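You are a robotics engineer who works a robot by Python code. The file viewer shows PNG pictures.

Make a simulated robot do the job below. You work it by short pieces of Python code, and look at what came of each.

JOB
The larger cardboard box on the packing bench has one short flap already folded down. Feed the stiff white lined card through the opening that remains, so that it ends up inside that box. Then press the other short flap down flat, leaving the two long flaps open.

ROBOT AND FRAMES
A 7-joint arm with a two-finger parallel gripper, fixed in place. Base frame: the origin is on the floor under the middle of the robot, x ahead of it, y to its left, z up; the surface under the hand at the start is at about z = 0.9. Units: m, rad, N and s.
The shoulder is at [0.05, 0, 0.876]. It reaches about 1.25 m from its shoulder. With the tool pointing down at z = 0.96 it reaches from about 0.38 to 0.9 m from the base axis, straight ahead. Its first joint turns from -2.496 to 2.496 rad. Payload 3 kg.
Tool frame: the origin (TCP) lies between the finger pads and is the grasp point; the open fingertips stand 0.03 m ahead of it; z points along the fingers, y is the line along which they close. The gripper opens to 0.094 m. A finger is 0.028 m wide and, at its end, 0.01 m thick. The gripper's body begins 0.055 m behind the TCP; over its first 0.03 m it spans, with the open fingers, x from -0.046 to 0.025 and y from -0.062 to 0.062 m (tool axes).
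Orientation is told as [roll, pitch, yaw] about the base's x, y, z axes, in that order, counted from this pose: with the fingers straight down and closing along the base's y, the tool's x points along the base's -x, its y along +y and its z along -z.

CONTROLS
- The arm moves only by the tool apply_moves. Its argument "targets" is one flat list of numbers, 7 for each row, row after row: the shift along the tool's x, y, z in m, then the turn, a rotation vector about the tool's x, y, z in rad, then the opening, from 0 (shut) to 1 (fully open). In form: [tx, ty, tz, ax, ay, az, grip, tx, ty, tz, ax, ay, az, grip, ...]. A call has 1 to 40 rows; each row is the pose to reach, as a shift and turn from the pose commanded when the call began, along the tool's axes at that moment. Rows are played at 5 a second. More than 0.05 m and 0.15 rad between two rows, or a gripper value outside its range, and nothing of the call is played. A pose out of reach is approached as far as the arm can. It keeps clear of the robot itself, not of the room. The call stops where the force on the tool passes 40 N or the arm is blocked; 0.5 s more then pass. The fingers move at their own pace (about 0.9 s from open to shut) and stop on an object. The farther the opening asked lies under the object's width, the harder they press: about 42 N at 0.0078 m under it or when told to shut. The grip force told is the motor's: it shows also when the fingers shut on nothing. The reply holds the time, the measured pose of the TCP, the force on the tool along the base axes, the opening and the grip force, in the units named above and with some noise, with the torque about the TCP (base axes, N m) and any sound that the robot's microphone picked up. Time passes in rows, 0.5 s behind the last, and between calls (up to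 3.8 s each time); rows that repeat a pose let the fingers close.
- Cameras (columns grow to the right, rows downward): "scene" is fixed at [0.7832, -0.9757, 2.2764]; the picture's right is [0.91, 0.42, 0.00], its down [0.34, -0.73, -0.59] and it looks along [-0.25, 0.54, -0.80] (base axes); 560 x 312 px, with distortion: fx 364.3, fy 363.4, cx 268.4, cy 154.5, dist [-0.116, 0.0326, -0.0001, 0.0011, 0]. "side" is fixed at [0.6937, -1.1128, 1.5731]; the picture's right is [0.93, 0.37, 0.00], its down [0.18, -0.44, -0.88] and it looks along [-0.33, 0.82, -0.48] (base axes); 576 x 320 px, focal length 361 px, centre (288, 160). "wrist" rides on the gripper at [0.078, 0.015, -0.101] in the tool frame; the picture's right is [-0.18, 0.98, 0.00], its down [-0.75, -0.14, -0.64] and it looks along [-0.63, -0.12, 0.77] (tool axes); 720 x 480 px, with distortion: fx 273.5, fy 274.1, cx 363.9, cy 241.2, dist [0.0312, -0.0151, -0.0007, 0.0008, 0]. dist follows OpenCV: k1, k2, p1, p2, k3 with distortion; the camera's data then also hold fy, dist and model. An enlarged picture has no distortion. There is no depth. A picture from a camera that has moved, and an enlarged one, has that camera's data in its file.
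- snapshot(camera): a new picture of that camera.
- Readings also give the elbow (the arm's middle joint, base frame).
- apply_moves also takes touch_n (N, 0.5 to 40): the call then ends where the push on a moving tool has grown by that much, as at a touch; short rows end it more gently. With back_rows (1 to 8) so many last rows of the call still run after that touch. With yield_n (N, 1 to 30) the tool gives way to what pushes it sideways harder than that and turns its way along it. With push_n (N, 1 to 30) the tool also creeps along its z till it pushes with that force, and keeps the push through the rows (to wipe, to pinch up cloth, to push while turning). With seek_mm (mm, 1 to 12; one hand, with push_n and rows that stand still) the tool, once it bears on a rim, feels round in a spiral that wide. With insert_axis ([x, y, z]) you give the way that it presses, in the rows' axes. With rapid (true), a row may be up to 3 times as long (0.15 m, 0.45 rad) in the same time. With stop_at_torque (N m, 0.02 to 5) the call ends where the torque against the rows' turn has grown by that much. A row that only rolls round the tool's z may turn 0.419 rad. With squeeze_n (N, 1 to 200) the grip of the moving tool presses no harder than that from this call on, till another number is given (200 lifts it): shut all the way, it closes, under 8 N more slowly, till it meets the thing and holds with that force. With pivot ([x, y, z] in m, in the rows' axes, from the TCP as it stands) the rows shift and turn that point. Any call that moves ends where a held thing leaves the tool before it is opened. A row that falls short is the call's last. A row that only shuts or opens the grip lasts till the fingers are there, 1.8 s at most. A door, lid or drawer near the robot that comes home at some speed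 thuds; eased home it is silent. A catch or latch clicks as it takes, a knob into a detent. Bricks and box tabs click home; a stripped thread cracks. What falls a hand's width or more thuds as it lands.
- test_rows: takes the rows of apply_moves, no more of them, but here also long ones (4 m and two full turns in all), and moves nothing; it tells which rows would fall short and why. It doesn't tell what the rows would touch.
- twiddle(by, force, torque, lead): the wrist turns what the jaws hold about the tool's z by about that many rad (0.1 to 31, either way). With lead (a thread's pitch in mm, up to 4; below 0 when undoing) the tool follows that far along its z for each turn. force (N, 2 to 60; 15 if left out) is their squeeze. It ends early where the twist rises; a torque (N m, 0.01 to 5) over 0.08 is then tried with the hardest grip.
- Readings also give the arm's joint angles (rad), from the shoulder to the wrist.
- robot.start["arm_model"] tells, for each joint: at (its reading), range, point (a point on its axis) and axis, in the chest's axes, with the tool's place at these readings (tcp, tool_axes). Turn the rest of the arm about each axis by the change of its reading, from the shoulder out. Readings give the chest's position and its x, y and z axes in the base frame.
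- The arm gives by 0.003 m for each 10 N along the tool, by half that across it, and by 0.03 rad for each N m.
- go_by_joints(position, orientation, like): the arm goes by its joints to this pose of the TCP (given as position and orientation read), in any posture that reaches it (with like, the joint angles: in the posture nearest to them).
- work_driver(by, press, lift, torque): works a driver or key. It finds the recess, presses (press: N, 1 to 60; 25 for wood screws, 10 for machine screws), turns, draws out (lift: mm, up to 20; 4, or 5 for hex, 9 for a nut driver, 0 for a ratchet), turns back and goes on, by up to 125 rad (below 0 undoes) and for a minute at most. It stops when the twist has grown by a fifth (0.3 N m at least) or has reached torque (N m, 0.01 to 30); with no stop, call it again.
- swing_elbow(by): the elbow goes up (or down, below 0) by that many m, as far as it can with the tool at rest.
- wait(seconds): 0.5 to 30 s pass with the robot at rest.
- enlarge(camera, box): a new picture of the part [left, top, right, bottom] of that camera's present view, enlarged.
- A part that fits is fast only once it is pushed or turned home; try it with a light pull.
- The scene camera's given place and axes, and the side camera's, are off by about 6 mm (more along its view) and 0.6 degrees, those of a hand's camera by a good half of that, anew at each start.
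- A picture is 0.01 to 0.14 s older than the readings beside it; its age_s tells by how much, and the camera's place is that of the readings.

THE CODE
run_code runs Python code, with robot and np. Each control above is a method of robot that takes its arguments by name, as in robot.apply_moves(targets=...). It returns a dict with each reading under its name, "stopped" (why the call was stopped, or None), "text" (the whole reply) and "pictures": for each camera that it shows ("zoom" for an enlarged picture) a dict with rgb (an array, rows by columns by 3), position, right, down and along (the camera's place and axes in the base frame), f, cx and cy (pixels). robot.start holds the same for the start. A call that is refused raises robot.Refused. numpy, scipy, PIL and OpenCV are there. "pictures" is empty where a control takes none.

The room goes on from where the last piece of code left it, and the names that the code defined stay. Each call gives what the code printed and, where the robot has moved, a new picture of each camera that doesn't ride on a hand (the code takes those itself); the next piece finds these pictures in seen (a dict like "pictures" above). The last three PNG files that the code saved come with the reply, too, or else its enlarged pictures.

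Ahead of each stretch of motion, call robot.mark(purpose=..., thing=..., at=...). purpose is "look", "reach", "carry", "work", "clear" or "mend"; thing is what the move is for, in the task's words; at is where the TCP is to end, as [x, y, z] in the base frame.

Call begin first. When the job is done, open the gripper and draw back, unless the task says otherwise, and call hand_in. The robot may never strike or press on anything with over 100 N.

Request:
begin()

```text
The code runs in /workdir/runs/start0.
t: 0.0
position: [0.4437, -0.0682, 1.3047]
orientation: [0.0, 0.0, 0.002]
wrist_force: [-0.8, -0.3, -0.5]
ft_torque: [0.02, 0.01, -0.02]
gripper_width: 0.0939
grip_force: 0.0
joint angles: [0.129, -0.012, 0.024, 0.339, -0.049, 0.607, -0.14]
elbow: [0.1784, -0.0326, 1.561]
chest position: [0.0002, -0.0002, 0.9603]
chest axes: [[1.0, -0.0004, 0.0], [0.0004, 1.0, 0.0], [0.0, 0.0, 1.0]]
at 0 s; pictures: scene, side
```

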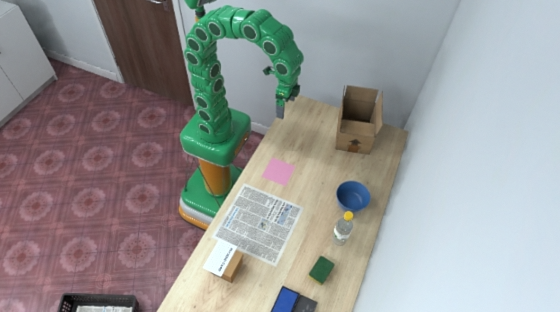

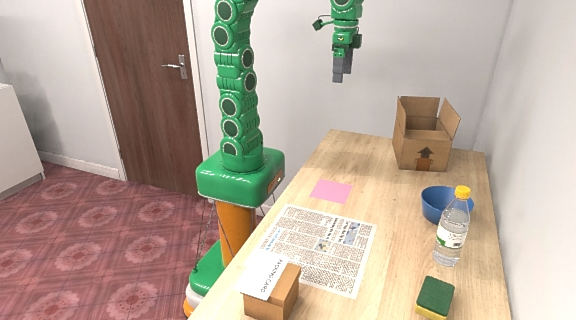

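```python
from PIL import Image
import cv2
print(robot.start.keys())
print(robot.start["arm_model"])
def save(p,name,scale=1):
    im=Image.fromarray(p['rgb'])
    if scale!=1: im=im.resize((int(im.width*scale),int(im.height*scale)),Image.LANCZOS)
    im.save(name)
Z={}
Z['sb']=robot.enlarge(camera='side',box=[376,85,476,180])['pictures']['zoom']
Z['sc']=robot.enlarge(camera='side',box=[225,235,320,320])['pictures']['zoom']
W0=robot.snapshot(camera='wrist')['pictures']['wrist']
save(Z['sb'],'a.png');save(Z['sc'],'b.png');save(W0,'c.png')
for k,p in list(Z.items())+[('w',W0)]:
    print(k,p['rgb'].shape,{a:b for a,b in p.items() if a!='rgb'})
```

```text
dict_keys(['stopped', 'text', 't', 'position', 'orientation', 'wrist_force', 'ft_torque', 'gripper_width', 'grip_force', 'joint angles', 'elbow', 'chest position', 'chest axes', 'pictures', 'arm_model'])
{'at': [0.1295, -0.01134, 0.02409, 0.33824, -0.04957, 0.60755, -0.13998], 'range': [[-2.46091, 2.46091], [-0.41888, 0.64577], [-0.62832, 0.62832], [-0.29671, 0.64577], [-2.86234, 2.86234], [-0.68068, 0.68068], [-3.00197, 3.00197]], 'point': [[0.05, 0.0, -0.0848], [0.0472, 0.0003, 0.1638], [0.0414, -0.0009, 0.3274], [0.1772, -0.0315, 0.598], [0.2557, -0.0426, 0.6183], [0.4441, -0.0692, 0.5399], [0.4441, -0.0692, 0.4799]], 'axis': [[0.0, 0.0, -1.0], [0.3877, 2.9748, 0.0001], [1.9821, -0.2583, 0.0685], [0.5098, 3.9627, 0.1923], [0.959, -0.1354, 0.2491], [0.4195, 2.9705, 0.0003], [-0.0002, 0.0001, -1.0]], 'slides': [False, False, False, False, False, False, False], 'tcp': [0.4441, -0.0692, 0.3449], 'tool_axes': [[-1.0, 0.0003, 0.0002], [0.0003, 1.0, 0.0001], [-0.0002, 0.0001, -1.0]]}
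sb (320, 576, 3) {'position': array([ 0.6937, -1.1128,  1.5731]), 'right': array([0.9285, 0.3714, 0.    ]), 'down': array([ 0.1777, -0.4442, -0.8782]), 'along': array([-0.3261,  0.8154, -0.4784]), 'f': 1216.0, 'cx': -176.8, 'cy': 252.6, 'age_s': 0.044}
sc (320, 576, 3) {'position': array([ 0.6937, -1.1128,  1.5731]), 'right': array([0.9285, 0.3714, 0.    ]), 'down': array([ 0.1777, -0.4442, -0.8782]), 'along': array([-0.3261,  0.8154, -0.4784]), 'f': 1359.0, 'cx': 346.4, 'cy': -282.4, 'age_s': 0.044}
w (480, 720, 3) {'position': array([ 0.3662, -0.0537,  1.4071]), 'right': array([ 0.1846,  0.9828, -0.0015]), 'down': array([ 0.7539, -0.1406,  0.6418]), 'along': array([ 0.6305, -0.1196, -0.7669]), 'f': 273.5, 'cx': 363.9, 'cy': 241.2, 'fy': 274.1, 'dist': array([ 0.0312, -0.0151, -0.0007,  0.0008,  0.    ]), 'model': 'radial', 'age_s': 0.051}
at 0 s; pictures: a.png, b.png, c.png
```

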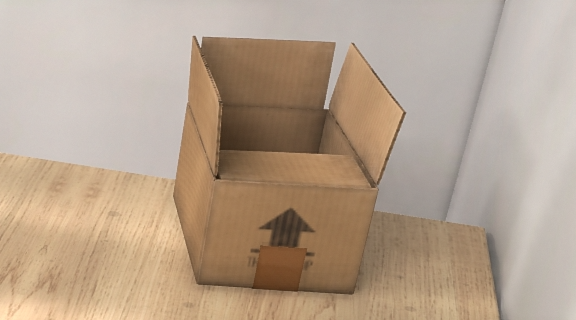

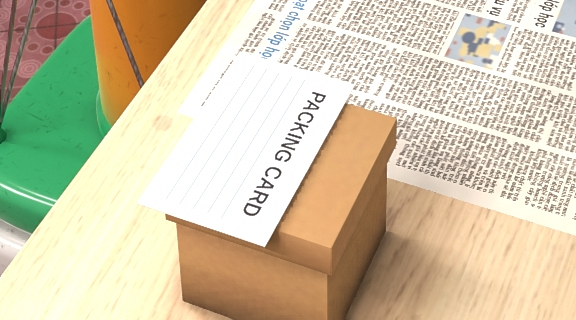

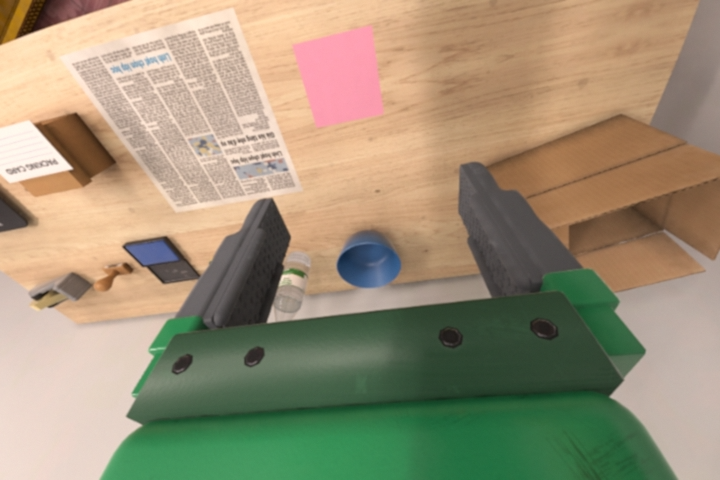

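```python
Z['cb']=robot.enlarge(camera='scene',box=[320,80,400,160])['pictures']['zoom']
Z['cc']=robot.enlarge(camera='scene',box=[195,232,255,288])['pictures']['zoom']
save(Z['cb'],'a.png',2);save(Z['cc'],'b.png',2);save(Z['sc'],'c.png',2)
for k,p in list(Z.items()):
    print(k,p['rgb'].shape,{a:b for a,b in p.items() if a!='rgb'})
```

```text
sb (320, 576, 3) {'position': array([ 0.6937, -1.1128,  1.5731]), 'right': array([0.9285, 0.3714, 0.    ]), 'down': array([ 0.1777, -0.4442, -0.8782]), 'along': array([-0.3261,  0.8154, -0.4784]), 'f': 1216.0, 'cx': -176.8, 'cy': 252.6, 'age_s': 0.044}
sc (320, 576, 3) {'position': array([ 0.6937, -1.1128,  1.5731]), 'right': array([0.9285, 0.3714, 0.    ]), 'down': array([ 0.1777, -0.4442, -0.8782]), 'along': array([-0.3261,  0.8154, -0.4784]), 'f': 1359.0, 'cx': 346.4, 'cy': -282.4, 'age_s': 0.044}
cb (312, 560, 3) {'position': array([ 0.7832, -0.9757,  2.2764]), 'right': array([0.9082, 0.4184, 0.    ]), 'down': array([ 0.3364, -0.7301, -0.5948]), 'along': array([-0.2489,  0.5402, -0.8039]), 'f': 1390.5, 'cx': -74.6, 'cy': 290.2, 'age_s': 0.05}
cc (312, 560, 3) {'position': array([ 0.7832, -0.9757,  2.2764]), 'right': array([0.9082, 0.4184, 0.    ]), 'down': array([ 0.3364, -0.7301, -0.5948]), 'along': array([-0.2489,  0.5402, -0.8039]), 'f': 1942.3, 'cx': 515.8, 'cy': -416.8, 'age_s': 0.05}
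at 0 s; pictures: a.png, b.png, c.png
```

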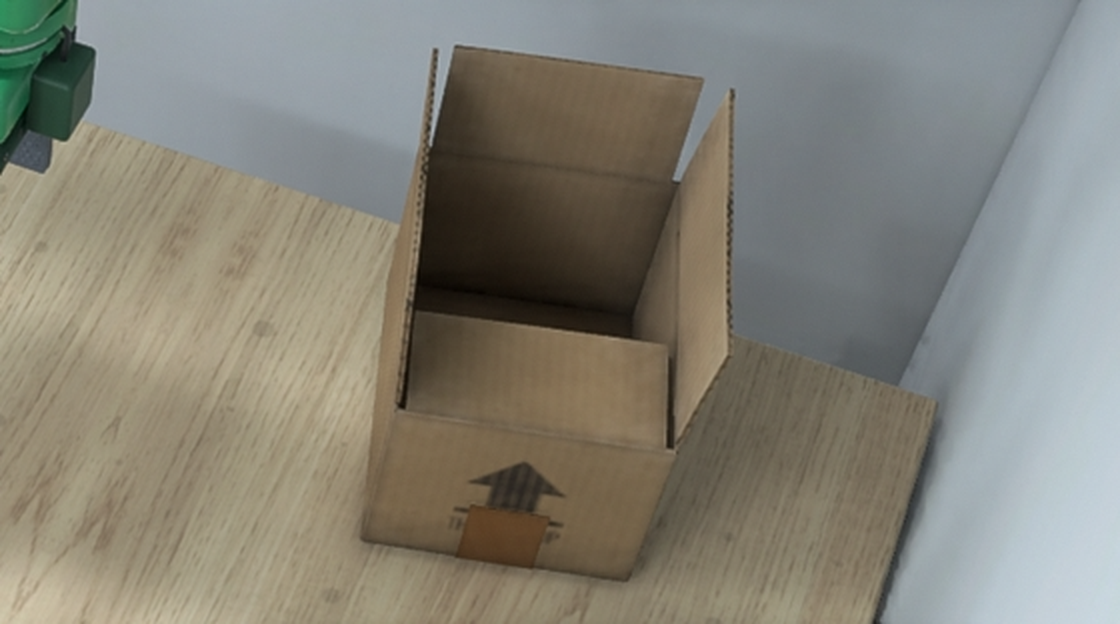

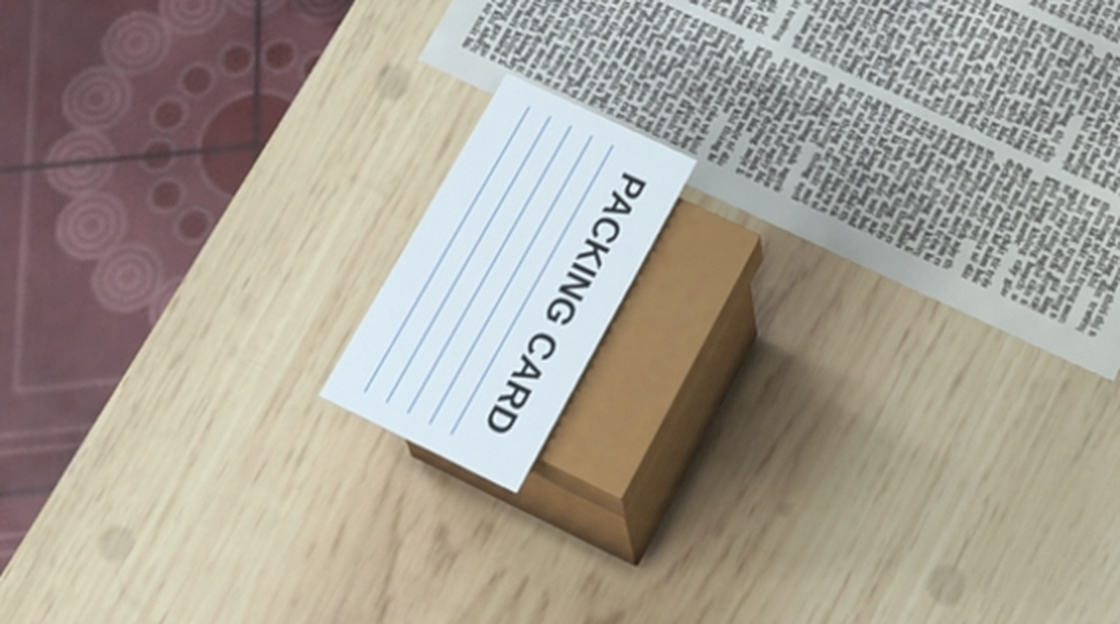

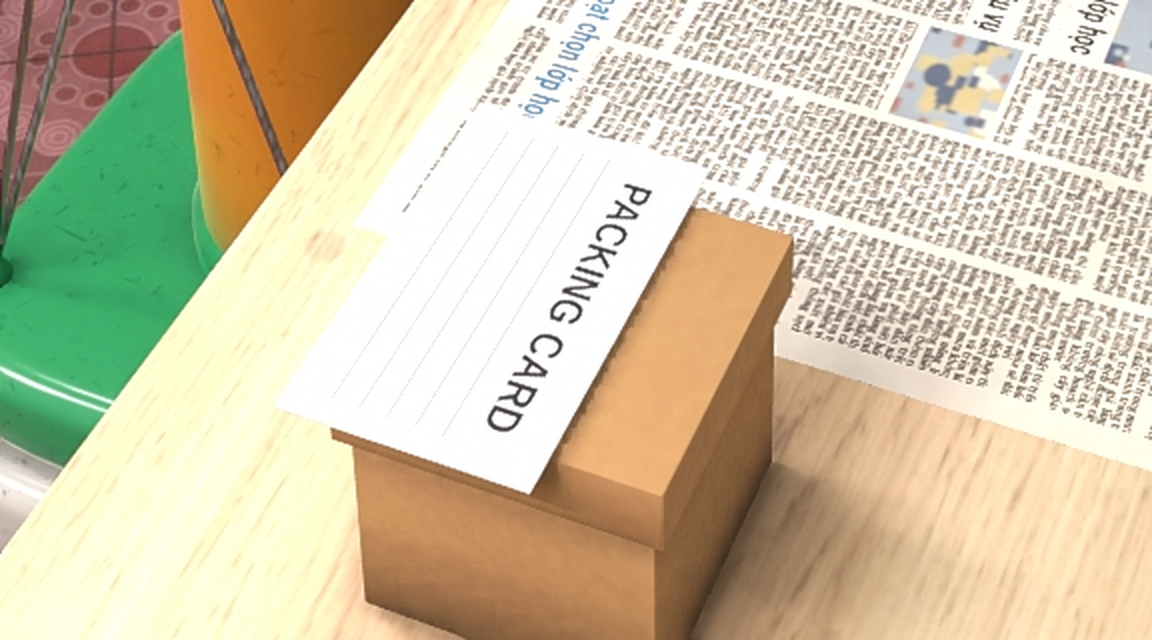

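```python
def ray(p,u,v):
    f=p['f'];fy=p.get('fy',f)
    if 'dist' in p and p['dist'] is not None:
        K=np.array([[f,0,p['cx']],[0,fy,p['cy']],[0,0,1]])
        x,y=cv2.undistortPoints(np.array([[[u,v]]],float),K,np.array(p['dist'],float))[0,0]
    else: x,y=(u-p['cx'])/f,(v-p['cy'])/fy
    d=np.array(p['along'])+x*np.array(p['right'])+y*np.array(p['down'])
    return np.array(p['position'],float),d/np.linalg.norm(d)
def tri(*rs):
    A=np.zeros((3,3));b=np.zeros(3)
    for o,d in rs:
        M=np.eye(3)-np.outer(d,d);A+=M;b+=M@o
    X=np.linalg.solve(A,b)
    return X,[float(np.linalg.norm(np.cross(X-o,d))) for o,d in rs]
def onz(r,z):
    o,d=r;return o+d*(z-o[2])/d[2]
def proj(p,X):
    X=np.atleast_2d(X)-p['position']
    c=np.stack([X@p['right'],X@p['down'],X@p['along']],1)
    f=p['f'];fy=p.get('fy',f)
    K=np.array([[f,0,p['cx']],[0,fy,p['cy']],[0,0,1]])
    return cv2.projectPoints(c,np.zeros(3),np.zeros(3),K,np.array(p.get('dist',np.zeros(5)),float))[0][:,0]
np.set_printoptions(precision=4,suppress=True)
def h(k,u,v,s=2): return ray(Z[k],(u+.5)/s-.5,(v+.5)/s-.5)
for n,a,b in [('card near-left',(320,396),(276,408)),('card near-right',(517,492),(531,493)),('card far-right',(697,160),(709,168)),('card far-left',(507,73),(480,103)),('lid nr',(622,499),(663,496)),('lid fr',(760,235),(793,236)),('bot nl',(411,455),(366,601)),('bot fr',(757,335),(772,461))]:
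    print(n,*tri(h('cc',*a),h('sc',*b)))
for n,a,b in [('bot nl',(362,540),(196,284)),('bot nr',(628,580),(355,293)),('top nl',(398,408),(216,179)),('top nr',(675,450),(377,188)),('top fr',(680,182),(329,110)),('far flap tl',(455,45),(202,37)),('far flap tr',(703,78),(335,42)),('right flap far',(733,89),(352,42)),('right flap near',(730,355),(405,113)),('left flap far',(436,48),(194,36)),('left flap near',(411,305),(221,101)),('fold r',(667,345),(352,156)),('fold l',(414,311),(220,150))]:
    print(n,*tri(h('cb',*a),h('sb',*b,s=1)))
```

```text
card near-left [ 0.3884 -0.672   0.9886] [0.006408815202809611, 0.0064088152028096345]
card near-right [ 0.4653 -0.6737  0.9919] [0.006844444127053192, 0.006844444127053165]
card far-right [ 0.4667 -0.5496  0.9959] [0.006550224306794591, 0.0065502243067944175]
card far-left [ 0.3904 -0.5478  0.9934] [0.006274336933870718, 0.0062743369338709]
lid nr [ 0.4978 -0.6618  0.9924] [0.006800037964051119, 0.006800037964051156]
lid fr [ 0.4983 -0.5639  0.9938] [0.0067403044401968355, 0.006740304440196852]
bot nl [ 0.4009 -0.6556  0.8978] [0.006907564052887065, 0.0069075640528872065]
bot fr [ 0.4945 -0.5688  0.9043] [0.007257387495190597, 0.007257387495190524]
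bot nl [0.6394 0.1015 0.911 ] [0.005640337462135846, 0.005640337462135994]
bot nr [0.7979 0.1341 0.9173] [0.0069968119538775415, 0.006996811953877494]
top nl [0.6414 0.1031 1.0366] [0.005710930382546503, 0.005710930382546719]
top nr [0.7959 0.1368 1.039 ] [0.00603229236084155, 0.006032292360841202]
top fr [0.7437 0.3509 1.0364] [0.006307137791921931, 0.006307137791921711]
far flap tl [0.5916 0.3245 1.1145] [0.004839231901687257, 0.00483923190168729]
far flap tr [0.7359 0.3558 1.1169] [0.005338274841457309, 0.005338274841457279]
right flap far [0.7541 0.3494 1.1211] [0.004739118986586595, 0.004739118986586516]
right flap near [0.8054 0.1427 1.12  ] [0.005863121559296885, 0.005863121559296808]
left flap far [0.583  0.3128 1.1183] [0.005192202648523296, 0.005192202648523397]
left flap near [0.6341 0.1041 1.1214] [0.005096181173363196, 0.0050961811733631875]
fold r [0.771  0.2138 1.0385] [0.0060336175886088654, 0.006033617588609211]
fold l [0.6324 0.1748 1.0405] [0.011073897101892495, 0.011073897101892325]
at 0 s; pictures: none, as the robot has not moved
```

```python
Z['sg']=robot.enlarge(camera='side',box=[300,0,380,90])['pictures']['zoom']
Z['cg']=robot.enlarge(camera='scene',box=[255,60,310,125])['pictures']['zoom']
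save(Z['sg'],'a.png',2);save(Z['cg'],'b.png',2);save(W0,'c.png',2)
for k in ['sg','cg']:
    T=np.array(robot.start['position'])
    print(k,(proj(Z[k],[T,T+[0,.052,-.03],T+[0,-.052,-.03],W0['position']])+.5)*2-.5)
```

```text
sg [[583.4938 478.8905]
 [608.7    519.8043]
 [545.7561 583.7893]
 [424.9752 202.1032]]
cg [[607.0521 398.4458]
 [653.5158 367.9744]
 [552.1943 539.0462]
 [444.5431 118.8592]]
at 0 s; pictures: a.png, b.png, c.png
```

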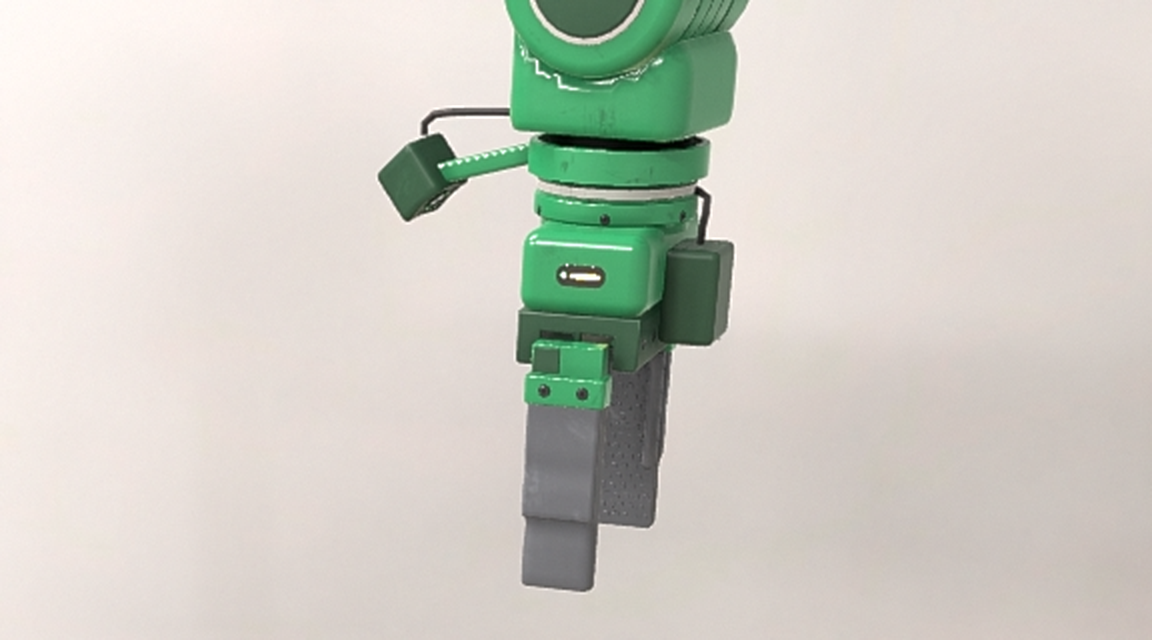

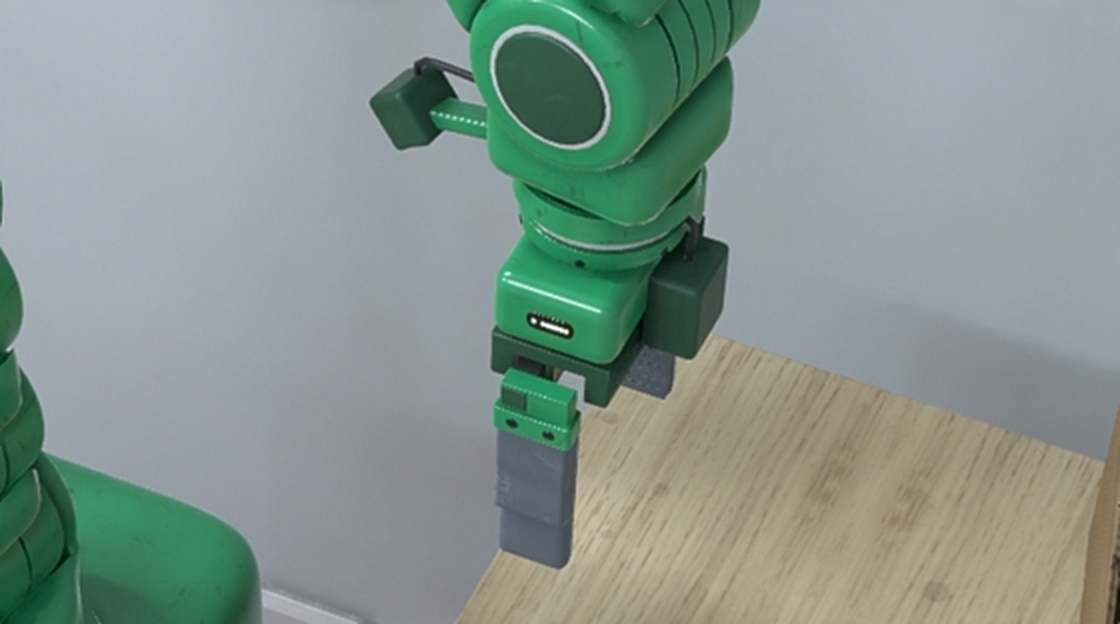

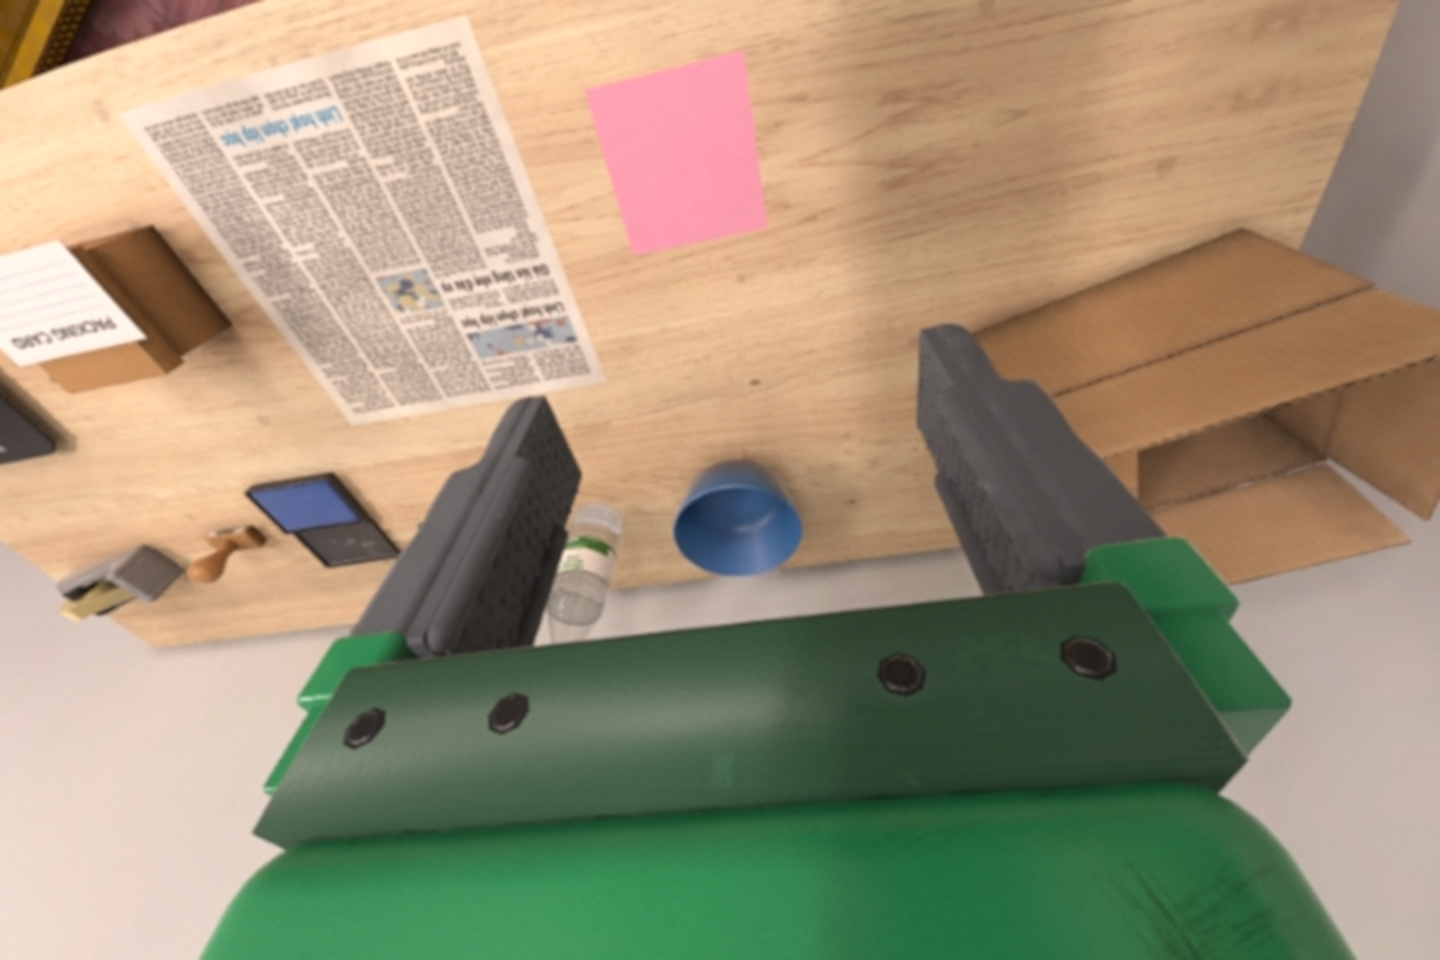

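```python
Z['sp']=robot.enlarge(camera='side',box=[240,170,400,305])['pictures']['zoom']
Z['cp']=robot.enlarge(camera='scene',box=[205,150,315,272])['pictures']['zoom']
save(Z['sp'],'a.png',2);save(Z['cp'],'b.png',2);save(Z['sb'],'c.png',2)
```

```text
at 0 s; pictures: a.png, b.png, c.png
```

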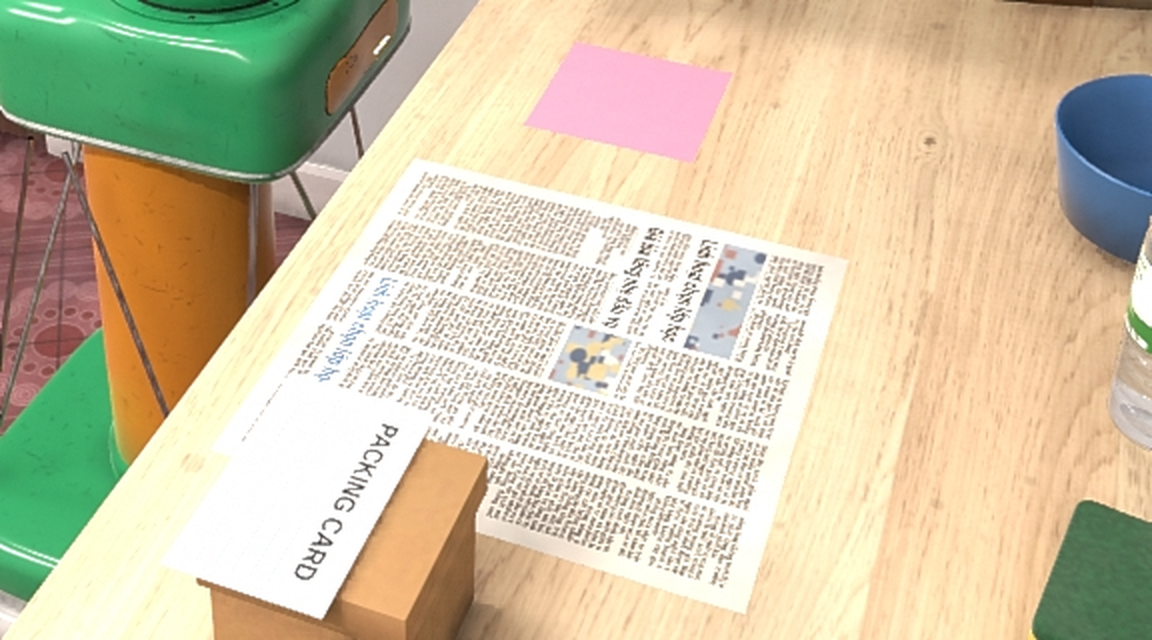

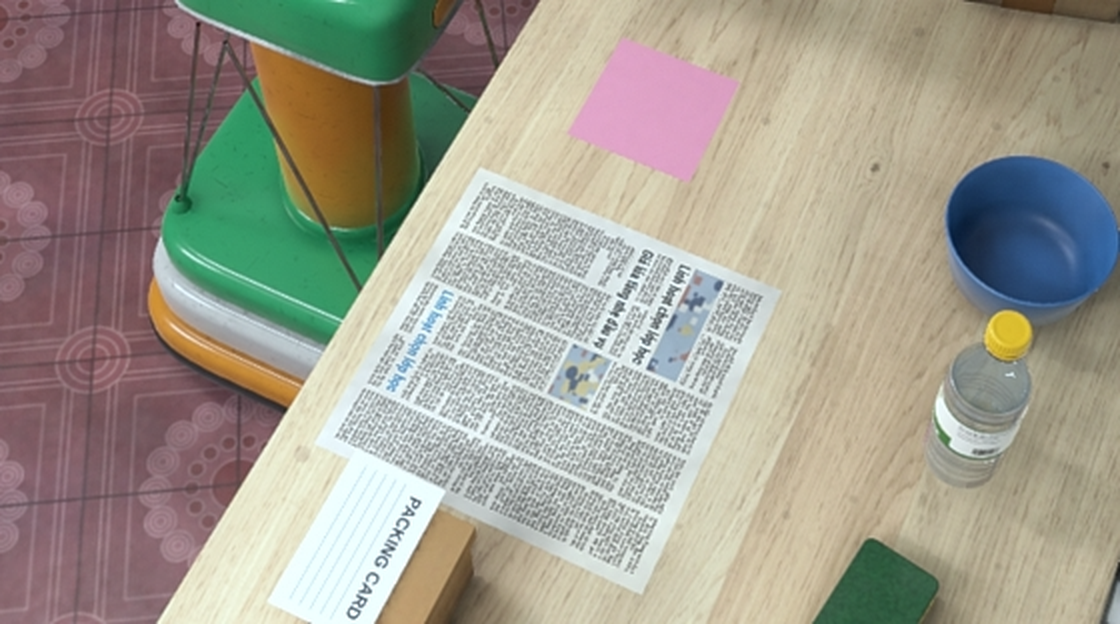

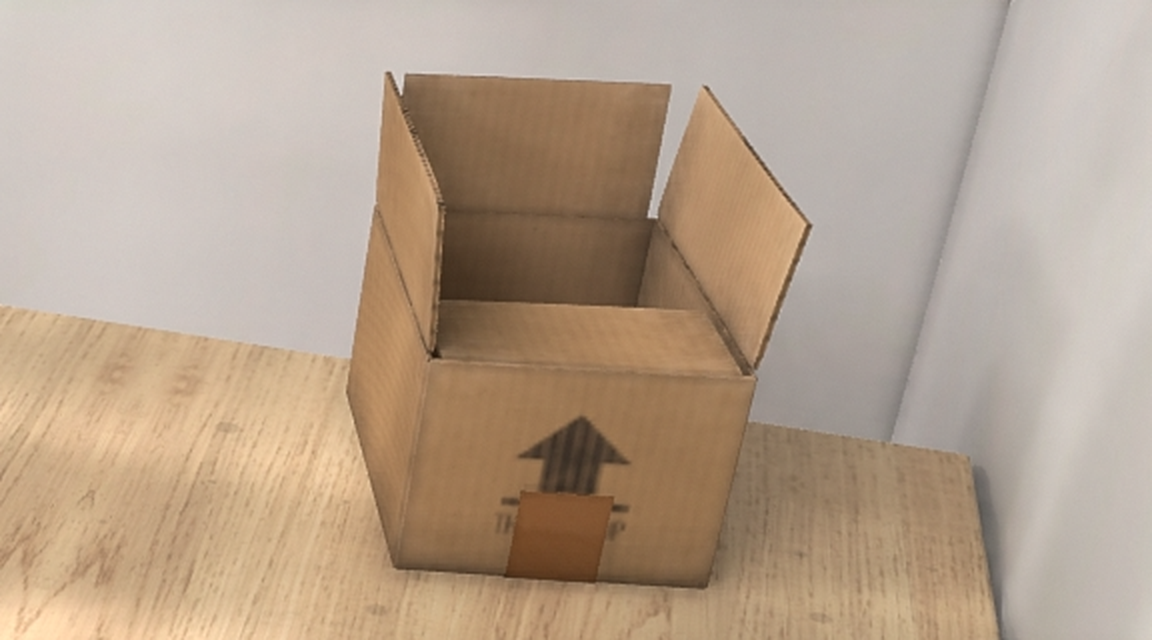

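```python
from scipy.spatial.transform import Rotation as Rot, Slerp
from scipy.optimize import least_squares
Z['w0']=W0
R0=np.diag([-1.,1,-1])
def Rof(rpy): return Rot.from_euler('xyz',rpy).as_matrix()@R0
obs={
'card_nl':[('cc',320,396),('sc',276,408)],
'card_nr':[('cc',517,492),('sc',531,493),('w0',21,366)],
'card_fr':[('cc',697,160),('sc',709,168),('w0',146,338)],
'card_fl':[('cc',507,73),('w0',58,240)],
'lid_nr':[('cc',622,499),('sc',663,496),('w0',70,392)],
'lid_fr':[('cc',760,235),('sc',793,236),('w0',167,372)],
'sb_fr':[('cc',757,335),('sc',772,461),('w0',232,325)],
'sb_nl':[('cc',411,455),('sc',366,601)],
'p1':[('cp',624,38),('sp',576,42),('w0',744,52)],
'p2':[('cp',741,82),('sp',732,73),('w0',768,229)],
'p3':[('cp',690,182),('sp',694,162),('w0',634,256)],
'p4':[('cp',568,133),('sp',526,124),('w0',586,90)],
'n1':[('cp',480,167),('sp',417,158),('w0',466,15)],
'n2':[('cp',782,291),('sp',848,260),('w0',606,381)],
'n3':[('cp',641,594),('sp',745,613),('w0',351,425)],
'n4':[('cp',315,443),('sp',213,448),('w0',121,115),('cc',418,59)],
'knot':[('cp',875,167),('sp',929,141),('w0',755,382)],
'b_nl':[('cb',362,540),('sb',394,567)],
'b_nr':[('cb',628,580),('sb',708,587)],
'b_fl':[('sb',347,392),('w0',1243,228)],
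't_nl':[('cb',398,408),('sb',430,358)],
't_nr':[('cb',675,450),('sb',755,377)],
't_fr':[('cb',680,182),('sb',659,219),('w0',1329,461)],
't_fl':[('sb',376,206),('w0',1372,286)],
'ff_l':[('cb',455,45),('sb',405,74)],
'ff_r':[('cb',703,78),('sb',671,85),('w0',1428,519)],
'rf_f':[('cb',733,89),('sb',706,86),('w0',1410,542)],
'rf_n':[('cb',730,355),('sb',810,225)],
'lf_f':[('cb',436,48),('sb',388,72)],
'lf_n':[('cb',411,305),('sb',442,205)],
'fold_r':[('cb',667,345),('sb',703,311)],
}
T0=np.array([0.4441,-0.0688,1.3050])
known=[('sg',558,588,T0+[0,-.056,-.03]),('cg',533,561,T0+[0,-.056,-.03]),('sg',655,528,T0+[.0135,.048,-.03]),('cg',667,399,T0+[.0135,.048,-.03]),
 ('w0',543,397,T0+[-.0135,-.047,-.03]),('w0',581,474,T0+[.0135,-.047,-.03]),('w0',921,331,T0+[-.0135,.047,-.03]),('w0',918,425,T0+[.0135,.047,-.03])]
print((proj(W0,[k[3] for k in known[4:]])+.5)*2-.5)
ci={'c':0,'s':1,'w':2}
def corr(p,c):
    A=np.stack([p['right'],p['down'],p['along']],1)
    A2=A@Rot.from_rotvec(c[:3]).as_matrix()
    q=dict(p);q['right'],q['down'],q['along']=A2.T;q['position']=np.array(p['position'])+A@c[3:6]
    return q
table=['p1','p2','p3','p4','n1','n2','n3','n4','knot','b_nl','b_nr','b_fl','sb_fr','sb_nl']
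def BA():
    global C,P,zt
    names=list(obs)
    X0=np.array([tri(*[h(*o) for o in obs[n]])[0] for n in names])
    def res(x):
        C=x[:18].reshape(3,6);zt=x[18];X=x[19:].reshape(-1,3);r=[]
        cams={k:corr(Z[k],C[ci[k[0]]]) for k in Z}
        def e(k,u,v,Xi):
            s=1.5 if k[0]=='w' else 2.0
            return ((proj(cams[k],Xi)[0]+.5)*2-.5-[u,v])/s
        for n,Xi in zip(names,X):
            for k,u,v in obs[n]: r+=list(e(k,u,v,Xi))
            if n in table: r.append((Xi[2]-zt)/.0007)
        for k,u,v,Xi in known: r+=list(e(k,u,v,Xi)/1.5)
        zc=[X[names.index(n)][2] for n in names if n.startswith('card')]
        r+=list((np.array(zc)-np.mean(zc))/.0004)
        for i,s in enumerate([1,1,.55]):
            r+=list(C[i,:3]/(.007*s))+list(C[i,3:]/(np.array([.004,.004,.007])*s))
        r.append((zt-.9)/.01)
        return np.array(r)
    s=least_squares(res,np.r_[np.zeros(18),.9,X0.ravel()],loss='soft_l1',x_scale=.01)
    C=s.x[:18].reshape(3,6);zt=s.x[18];P=dict(zip(names,s.x[19:].reshape(-1,3)))
    print(C,zt,np.abs(s.fun).max(),np.sqrt((s.fun**2).mean()))
    for n in names: print(n,P[n])
BA()
```

```text
[[548.3951 381.5121]
 [583.5269 459.289 ]
 [901.5037 320.1987]
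 [899.7942 410.609 ]]
[[ 0.0023  0.0033 -0.0107  0.003  -0.0012  0.001 ]
 [ 0.002  -0.0034 -0.002   0.     -0.0006  0.0111]
 [ 0.0012 -0.0061  0.0016 -0.0008 -0.0047  0.0075]] 0.9023374775282382 2.1470558091918357 0.4474381862104521
card_nl [ 0.3936 -0.6681  0.9939]
card_nr [ 0.4686 -0.6677  0.9939]
card_fr [ 0.468  -0.5417  0.994 ]
card_fl [ 0.3931 -0.5421  0.994 ]
lid_nr [ 0.4996 -0.6538  0.9908]
lid_fr [ 0.4992 -0.555   0.9907]
sb_fr [ 0.496  -0.5602  0.9024]
sb_nl [ 0.4055 -0.6505  0.9023]
p1 [ 0.3866 -0.0502  0.9023]
p2 [ 0.5046 -0.0498  0.9024]
p3 [ 0.5051 -0.168   0.9023]
p4 [ 0.3863 -0.1676  0.9023]
n1 [ 0.3316 -0.2335  0.9024]
n2 [ 0.6182 -0.2332  0.9022]
n3 [ 0.6184 -0.5202  0.9025]
n4 [ 0.3326 -0.5202  0.9023]
knot [ 0.6471 -0.0836  0.9023]
b_nl [0.6365 0.1233 0.9024]
b_nr [0.7961 0.1646 0.9024]
b_fl [0.5813 0.3393 0.9024]
t_nl [0.637  0.1251 1.0281]
t_nr [0.7942 0.1638 1.0284]
t_fr [0.7401 0.3805 1.0277]
t_fl [0.5821 0.3375 1.0284]
ff_l [0.5861 0.348  1.1078]
ff_r [0.7319 0.3837 1.1081]
rf_f [0.7507 0.3784 1.1117]
rf_n [0.803  0.168  1.1122]
lf_f [0.5772 0.3361 1.1116]
lf_n [0.6299 0.1271 1.112 ]
fold_r [0.7678 0.2406 1.0295]
at 0 s; pictures: none, as the robot has not moved
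```

```python
cmdP=np.array([0.4440,-0.0688,1.3050]);cmdR=Rof([0,0,0]);cmdG=1.0
def rows_of(poses,P0=None,Rr=None):
    P0=cmdP if P0 is None else P0; Rr=cmdR if Rr is None else Rr
    out=[]
    for p,R,g in poses:
        out+=list(Rr.T@(np.array(p)-P0))+list(Rot.from_matrix(Rr.T@R).as_rotvec())+[float(np.clip(g,0,1))]
    return [float(v) for v in out]
def ease(n,a=.25):
    t=np.arange(1,n+1)/n
    v=1/(1-a)
    return np.where(t<a,v*t*t/(2*a),np.where(t>1-a,1-v*(1-t)**2/(2*a),v*(t-a/2)))
def bez(pts,s):
    pts=[np.array(p,float) for p in pts]
    while len(pts)>1: pts=[a*(1-s)+b*s for a,b in zip(pts[:-1],pts[1:])]
    return pts[0]
def path(ctrl,R1,g1,n,rs=(0,1)):
    sl=Slerp([0,1],Rot.from_matrix([cmdR,R1]));out=[]
    for s in ease(n):
        u=float(np.clip((s-rs[0])/(rs[1]-rs[0]),0,1))
        out.append((bez([cmdP]+list(ctrl),s),sl(u).as_matrix(),cmdG+(g1-cmdG)*u))
    return out
def steps(poses):
    pp=[(cmdP,cmdR,cmdG)]+poses
    return max(np.linalg.norm(a[0]-b[0]) for a,b in zip(pp,pp[1:])),max(Rot.from_matrix(a[1].T@b[1]).magnitude() for a,b in zip(pp,pp[1:]))
def go(poses,**kw):
    global cmdP,cmdR,cmdG,last
    r=robot.apply_moves(targets=rows_of(poses),**kw);last=r
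    if r['stopped']:
        cmdP=np.array(r['position']);cmdR=Rof(r['orientation']);cmdG=poses[-1][2]
    else: cmdP,cmdR,cmdG=np.array(poses[-1][0]),poses[-1][1],poses[-1][2]
    print(r['text']);print('stopped',r['stopped'],'cmd',cmdP)
    return r
AM=robot.start['arm_model'];CH=np.array([0,0,.9603])
def fk(q):
    R=np.eye(3);t=np.zeros(3);pts=[]
    for i in range(7):
        a=np.array(AM['axis'][i]);p=np.array(AM['point'][i]);pts.append(R@p+t+CH)
        Ri=Rot.from_rotvec(a*(q[i]-AM['at'][i])).as_matrix()
        t=R@(p-Ri@p)+t;R=R@Ri
    return R@np.array(AM['tcp'])+t+CH,R@np.array(AM['tool_axes']).T,np.array(pts)
rg=np.array(AM['range']);gain=np.linalg.norm(AM['axis'],axis=1)
def ik(p,R,q0):
    def f(q):
        a,B,_=fk(q);return np.r_[(a-p)*10,Rot.from_matrix(B.T@R).as_rotvec()*3,(q-q0)*gain*.03]
    s=least_squares(f,np.clip(q0,rg[:,0]+1e-4,rg[:,1]-1e-4),bounds=(rg[:,0],rg[:,1]));return s.x,np.abs(s.fun[:6]).max()
Rg=Rof([-np.pi/2,0,0])
pre=np.array([0.431,-0.478,0.995])
ps=path([[0.44,-0.30,1.10],pre],Rg,0.4,16)
print(steps(ps))
full=ps+[(np.array([0.431,-0.523,0.993]),Rg,.4)]
print(robot.test_rows(targets=rows_of(full))['text'])
q=np.array(AM['at'])
for p,R,g in full:
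    q,e=ik(p,R,q);print(p,q,round(e,4),fk(q)[2][3])
```

```text
(np.float64(0.04784062849664167), 0.13089969389957487)
every row is in reach
[ 0.4439 -0.0736  1.3007] [ 0.1322 -0.0106  0.0214  0.3417 -0.0606  0.6014 -0.1451] 0.0 [ 0.1783 -0.0306  1.5581]
[ 0.4437 -0.088   1.2881] [ 0.1422 -0.0077  0.0137  0.351  -0.0936  0.5836 -0.159 ] 0.0 [ 0.1823 -0.0283  1.557 ]
[ 0.4432 -0.1117  1.2674] [ 0.1586 -0.0016 -0.0001  0.3664 -0.1457  0.5522 -0.1729] 0.0 [ 0.1907 -0.0245  1.5545]
[ 0.4425 -0.1444  1.2394] [ 0.1818  0.0097 -0.0223  0.3874 -0.2131  0.5055 -0.1729] 0.0001 [ 0.2065 -0.0187  1.5491]
[ 0.4417 -0.1811  1.2088] [ 0.2108  0.0271 -0.0545  0.4105 -0.2831  0.449  -0.1444] 0.0001 [ 0.2308 -0.0111  1.5389]
[ 0.4408 -0.217   1.1794] [ 0.2453  0.0495 -0.0981  0.4319 -0.3456  0.3907 -0.0843] 0.0001 [ 0.2621 -0.0017  1.5222]
[ 0.4398 -0.2522  1.1515] [ 0.2899  0.0772 -0.1591  0.4506 -0.3973  0.332   0.0081] 0.0001 [0.2999 0.0102 1.4955]
[ 0.4387 -0.2867  1.125 ] [ 0.3512  0.109  -0.2446  0.4648 -0.431   0.2762  0.13  ] 0.0001 [0.3412 0.0243 1.4541]
[ 0.4376 -0.3204  1.0999] [ 0.4346  0.1417 -0.3573  0.4716 -0.4393  0.2295  0.2722] 0.0002 [0.3785 0.0375 1.3954]
[ 0.4364 -0.3534  1.0761] [ 0.5389  0.1711 -0.4886  0.4686 -0.4288  0.2006  0.4245] 0.0002 [0.4019 0.0442 1.3237]
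[ 0.4352 -0.3857  1.0537] [ 0.6575  0.1948 -0.6218  0.455  -0.4232  0.1958  0.5834] 0.0002 [0.4069 0.0401 1.2504]
[ 0.4339 -0.4172  1.0328] [ 0.6708  0.2651 -0.6283  0.5017 -0.9594  0.203   1.2589] 0.0034 [0.4224 0.0249 1.1907]
[ 0.4326 -0.4442  1.0156] [ 0.7332  0.2992 -0.6283  0.5089 -1.1659  0.2528  1.5001] 0.0007 [ 0.4272 -0.002   1.1619]
[ 0.4317 -0.4631  1.0039] [ 0.7927  0.3166 -0.6283  0.4965 -1.2184  0.297   1.5333] 0.0001 [ 0.4275 -0.0255  1.147 ]
[ 0.4312 -0.4743  0.9972] [ 0.8322  0.3263 -0.6283  0.4865 -1.2434  0.3244  1.5362] 0.0 [ 0.4266 -0.0408  1.1387]
[ 0.431 -0.478  0.995] [ 0.8459  0.3295 -0.6283  0.4828 -1.2518  0.3336  1.5355] 0.0 [ 0.4261 -0.0461  1.1359]
[ 0.431 -0.523  0.993] [ 0.9561  0.3298 -0.6095  0.4592 -1.3626  0.3438  1.5004] 0.0001 [ 0.4206 -0.0955  1.1409]
at 0 s; pictures: scene, side
```

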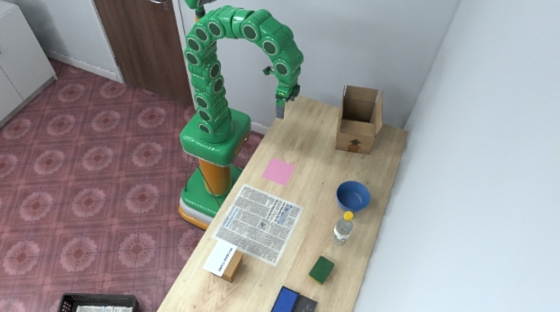

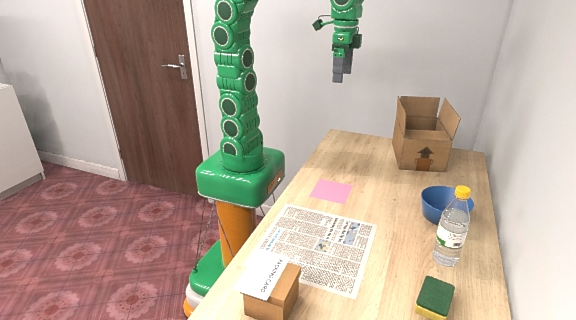

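```python
pre=np.array([0.431,-0.485,0.996])
robot.mark(purpose='reach',thing='stiff white lined card',at=[0.431,-0.523,0.994])
ps=path([[0.44,-0.30,1.12],pre],Rg,0.35,17)
print(steps(ps))
r=go(ps)
Z['w1']=robot.snapshot(camera='wrist')['pictures']['wrist']
Z['s1']=robot.enlarge(camera='side',box=[230,205,330,305])['pictures']['zoom']
Z['c1']=robot.enlarge(camera='scene',box=[195,212,265,282])['pictures']['zoom']
save(Z['w1'],'a.png',2);save(Z['s1'],'b.png',2);save(Z['c1'],'c.png',2)
r1=r
```

```text
(np.float64(0.0439614470026966), 0.1231997119054822)
t: 4.4
position: [0.4309, -0.4849, 0.997]
orientation: [-1.57, -0.002, -0.002]
wrist_force: [0.6, 0.7, 0.6]
ft_torque: [0.02, 0.02, 0.02]
gripper_width: 0.032
grip_force: 0.0
joint angles: [0.572, 0.227, -0.583, 0.595, -1.367, 0.239, 1.672]
elbow: [0.4454, -0.0247, 1.1561]
joints allow a turn about the tool's z of: [1.222, -4.538]
chest position: [0.0003, -0.0002, 0.9603]
chest axes: [[1.0, -0.0004, -0.0001], [0.0004, 1.0, 0.0], [0.0001, 0.0, 1.0]]
stopped None cmd [ 0.431 -0.485  0.996]
at 4 s; pictures: scene, side, a.png, b.png, c.png
```

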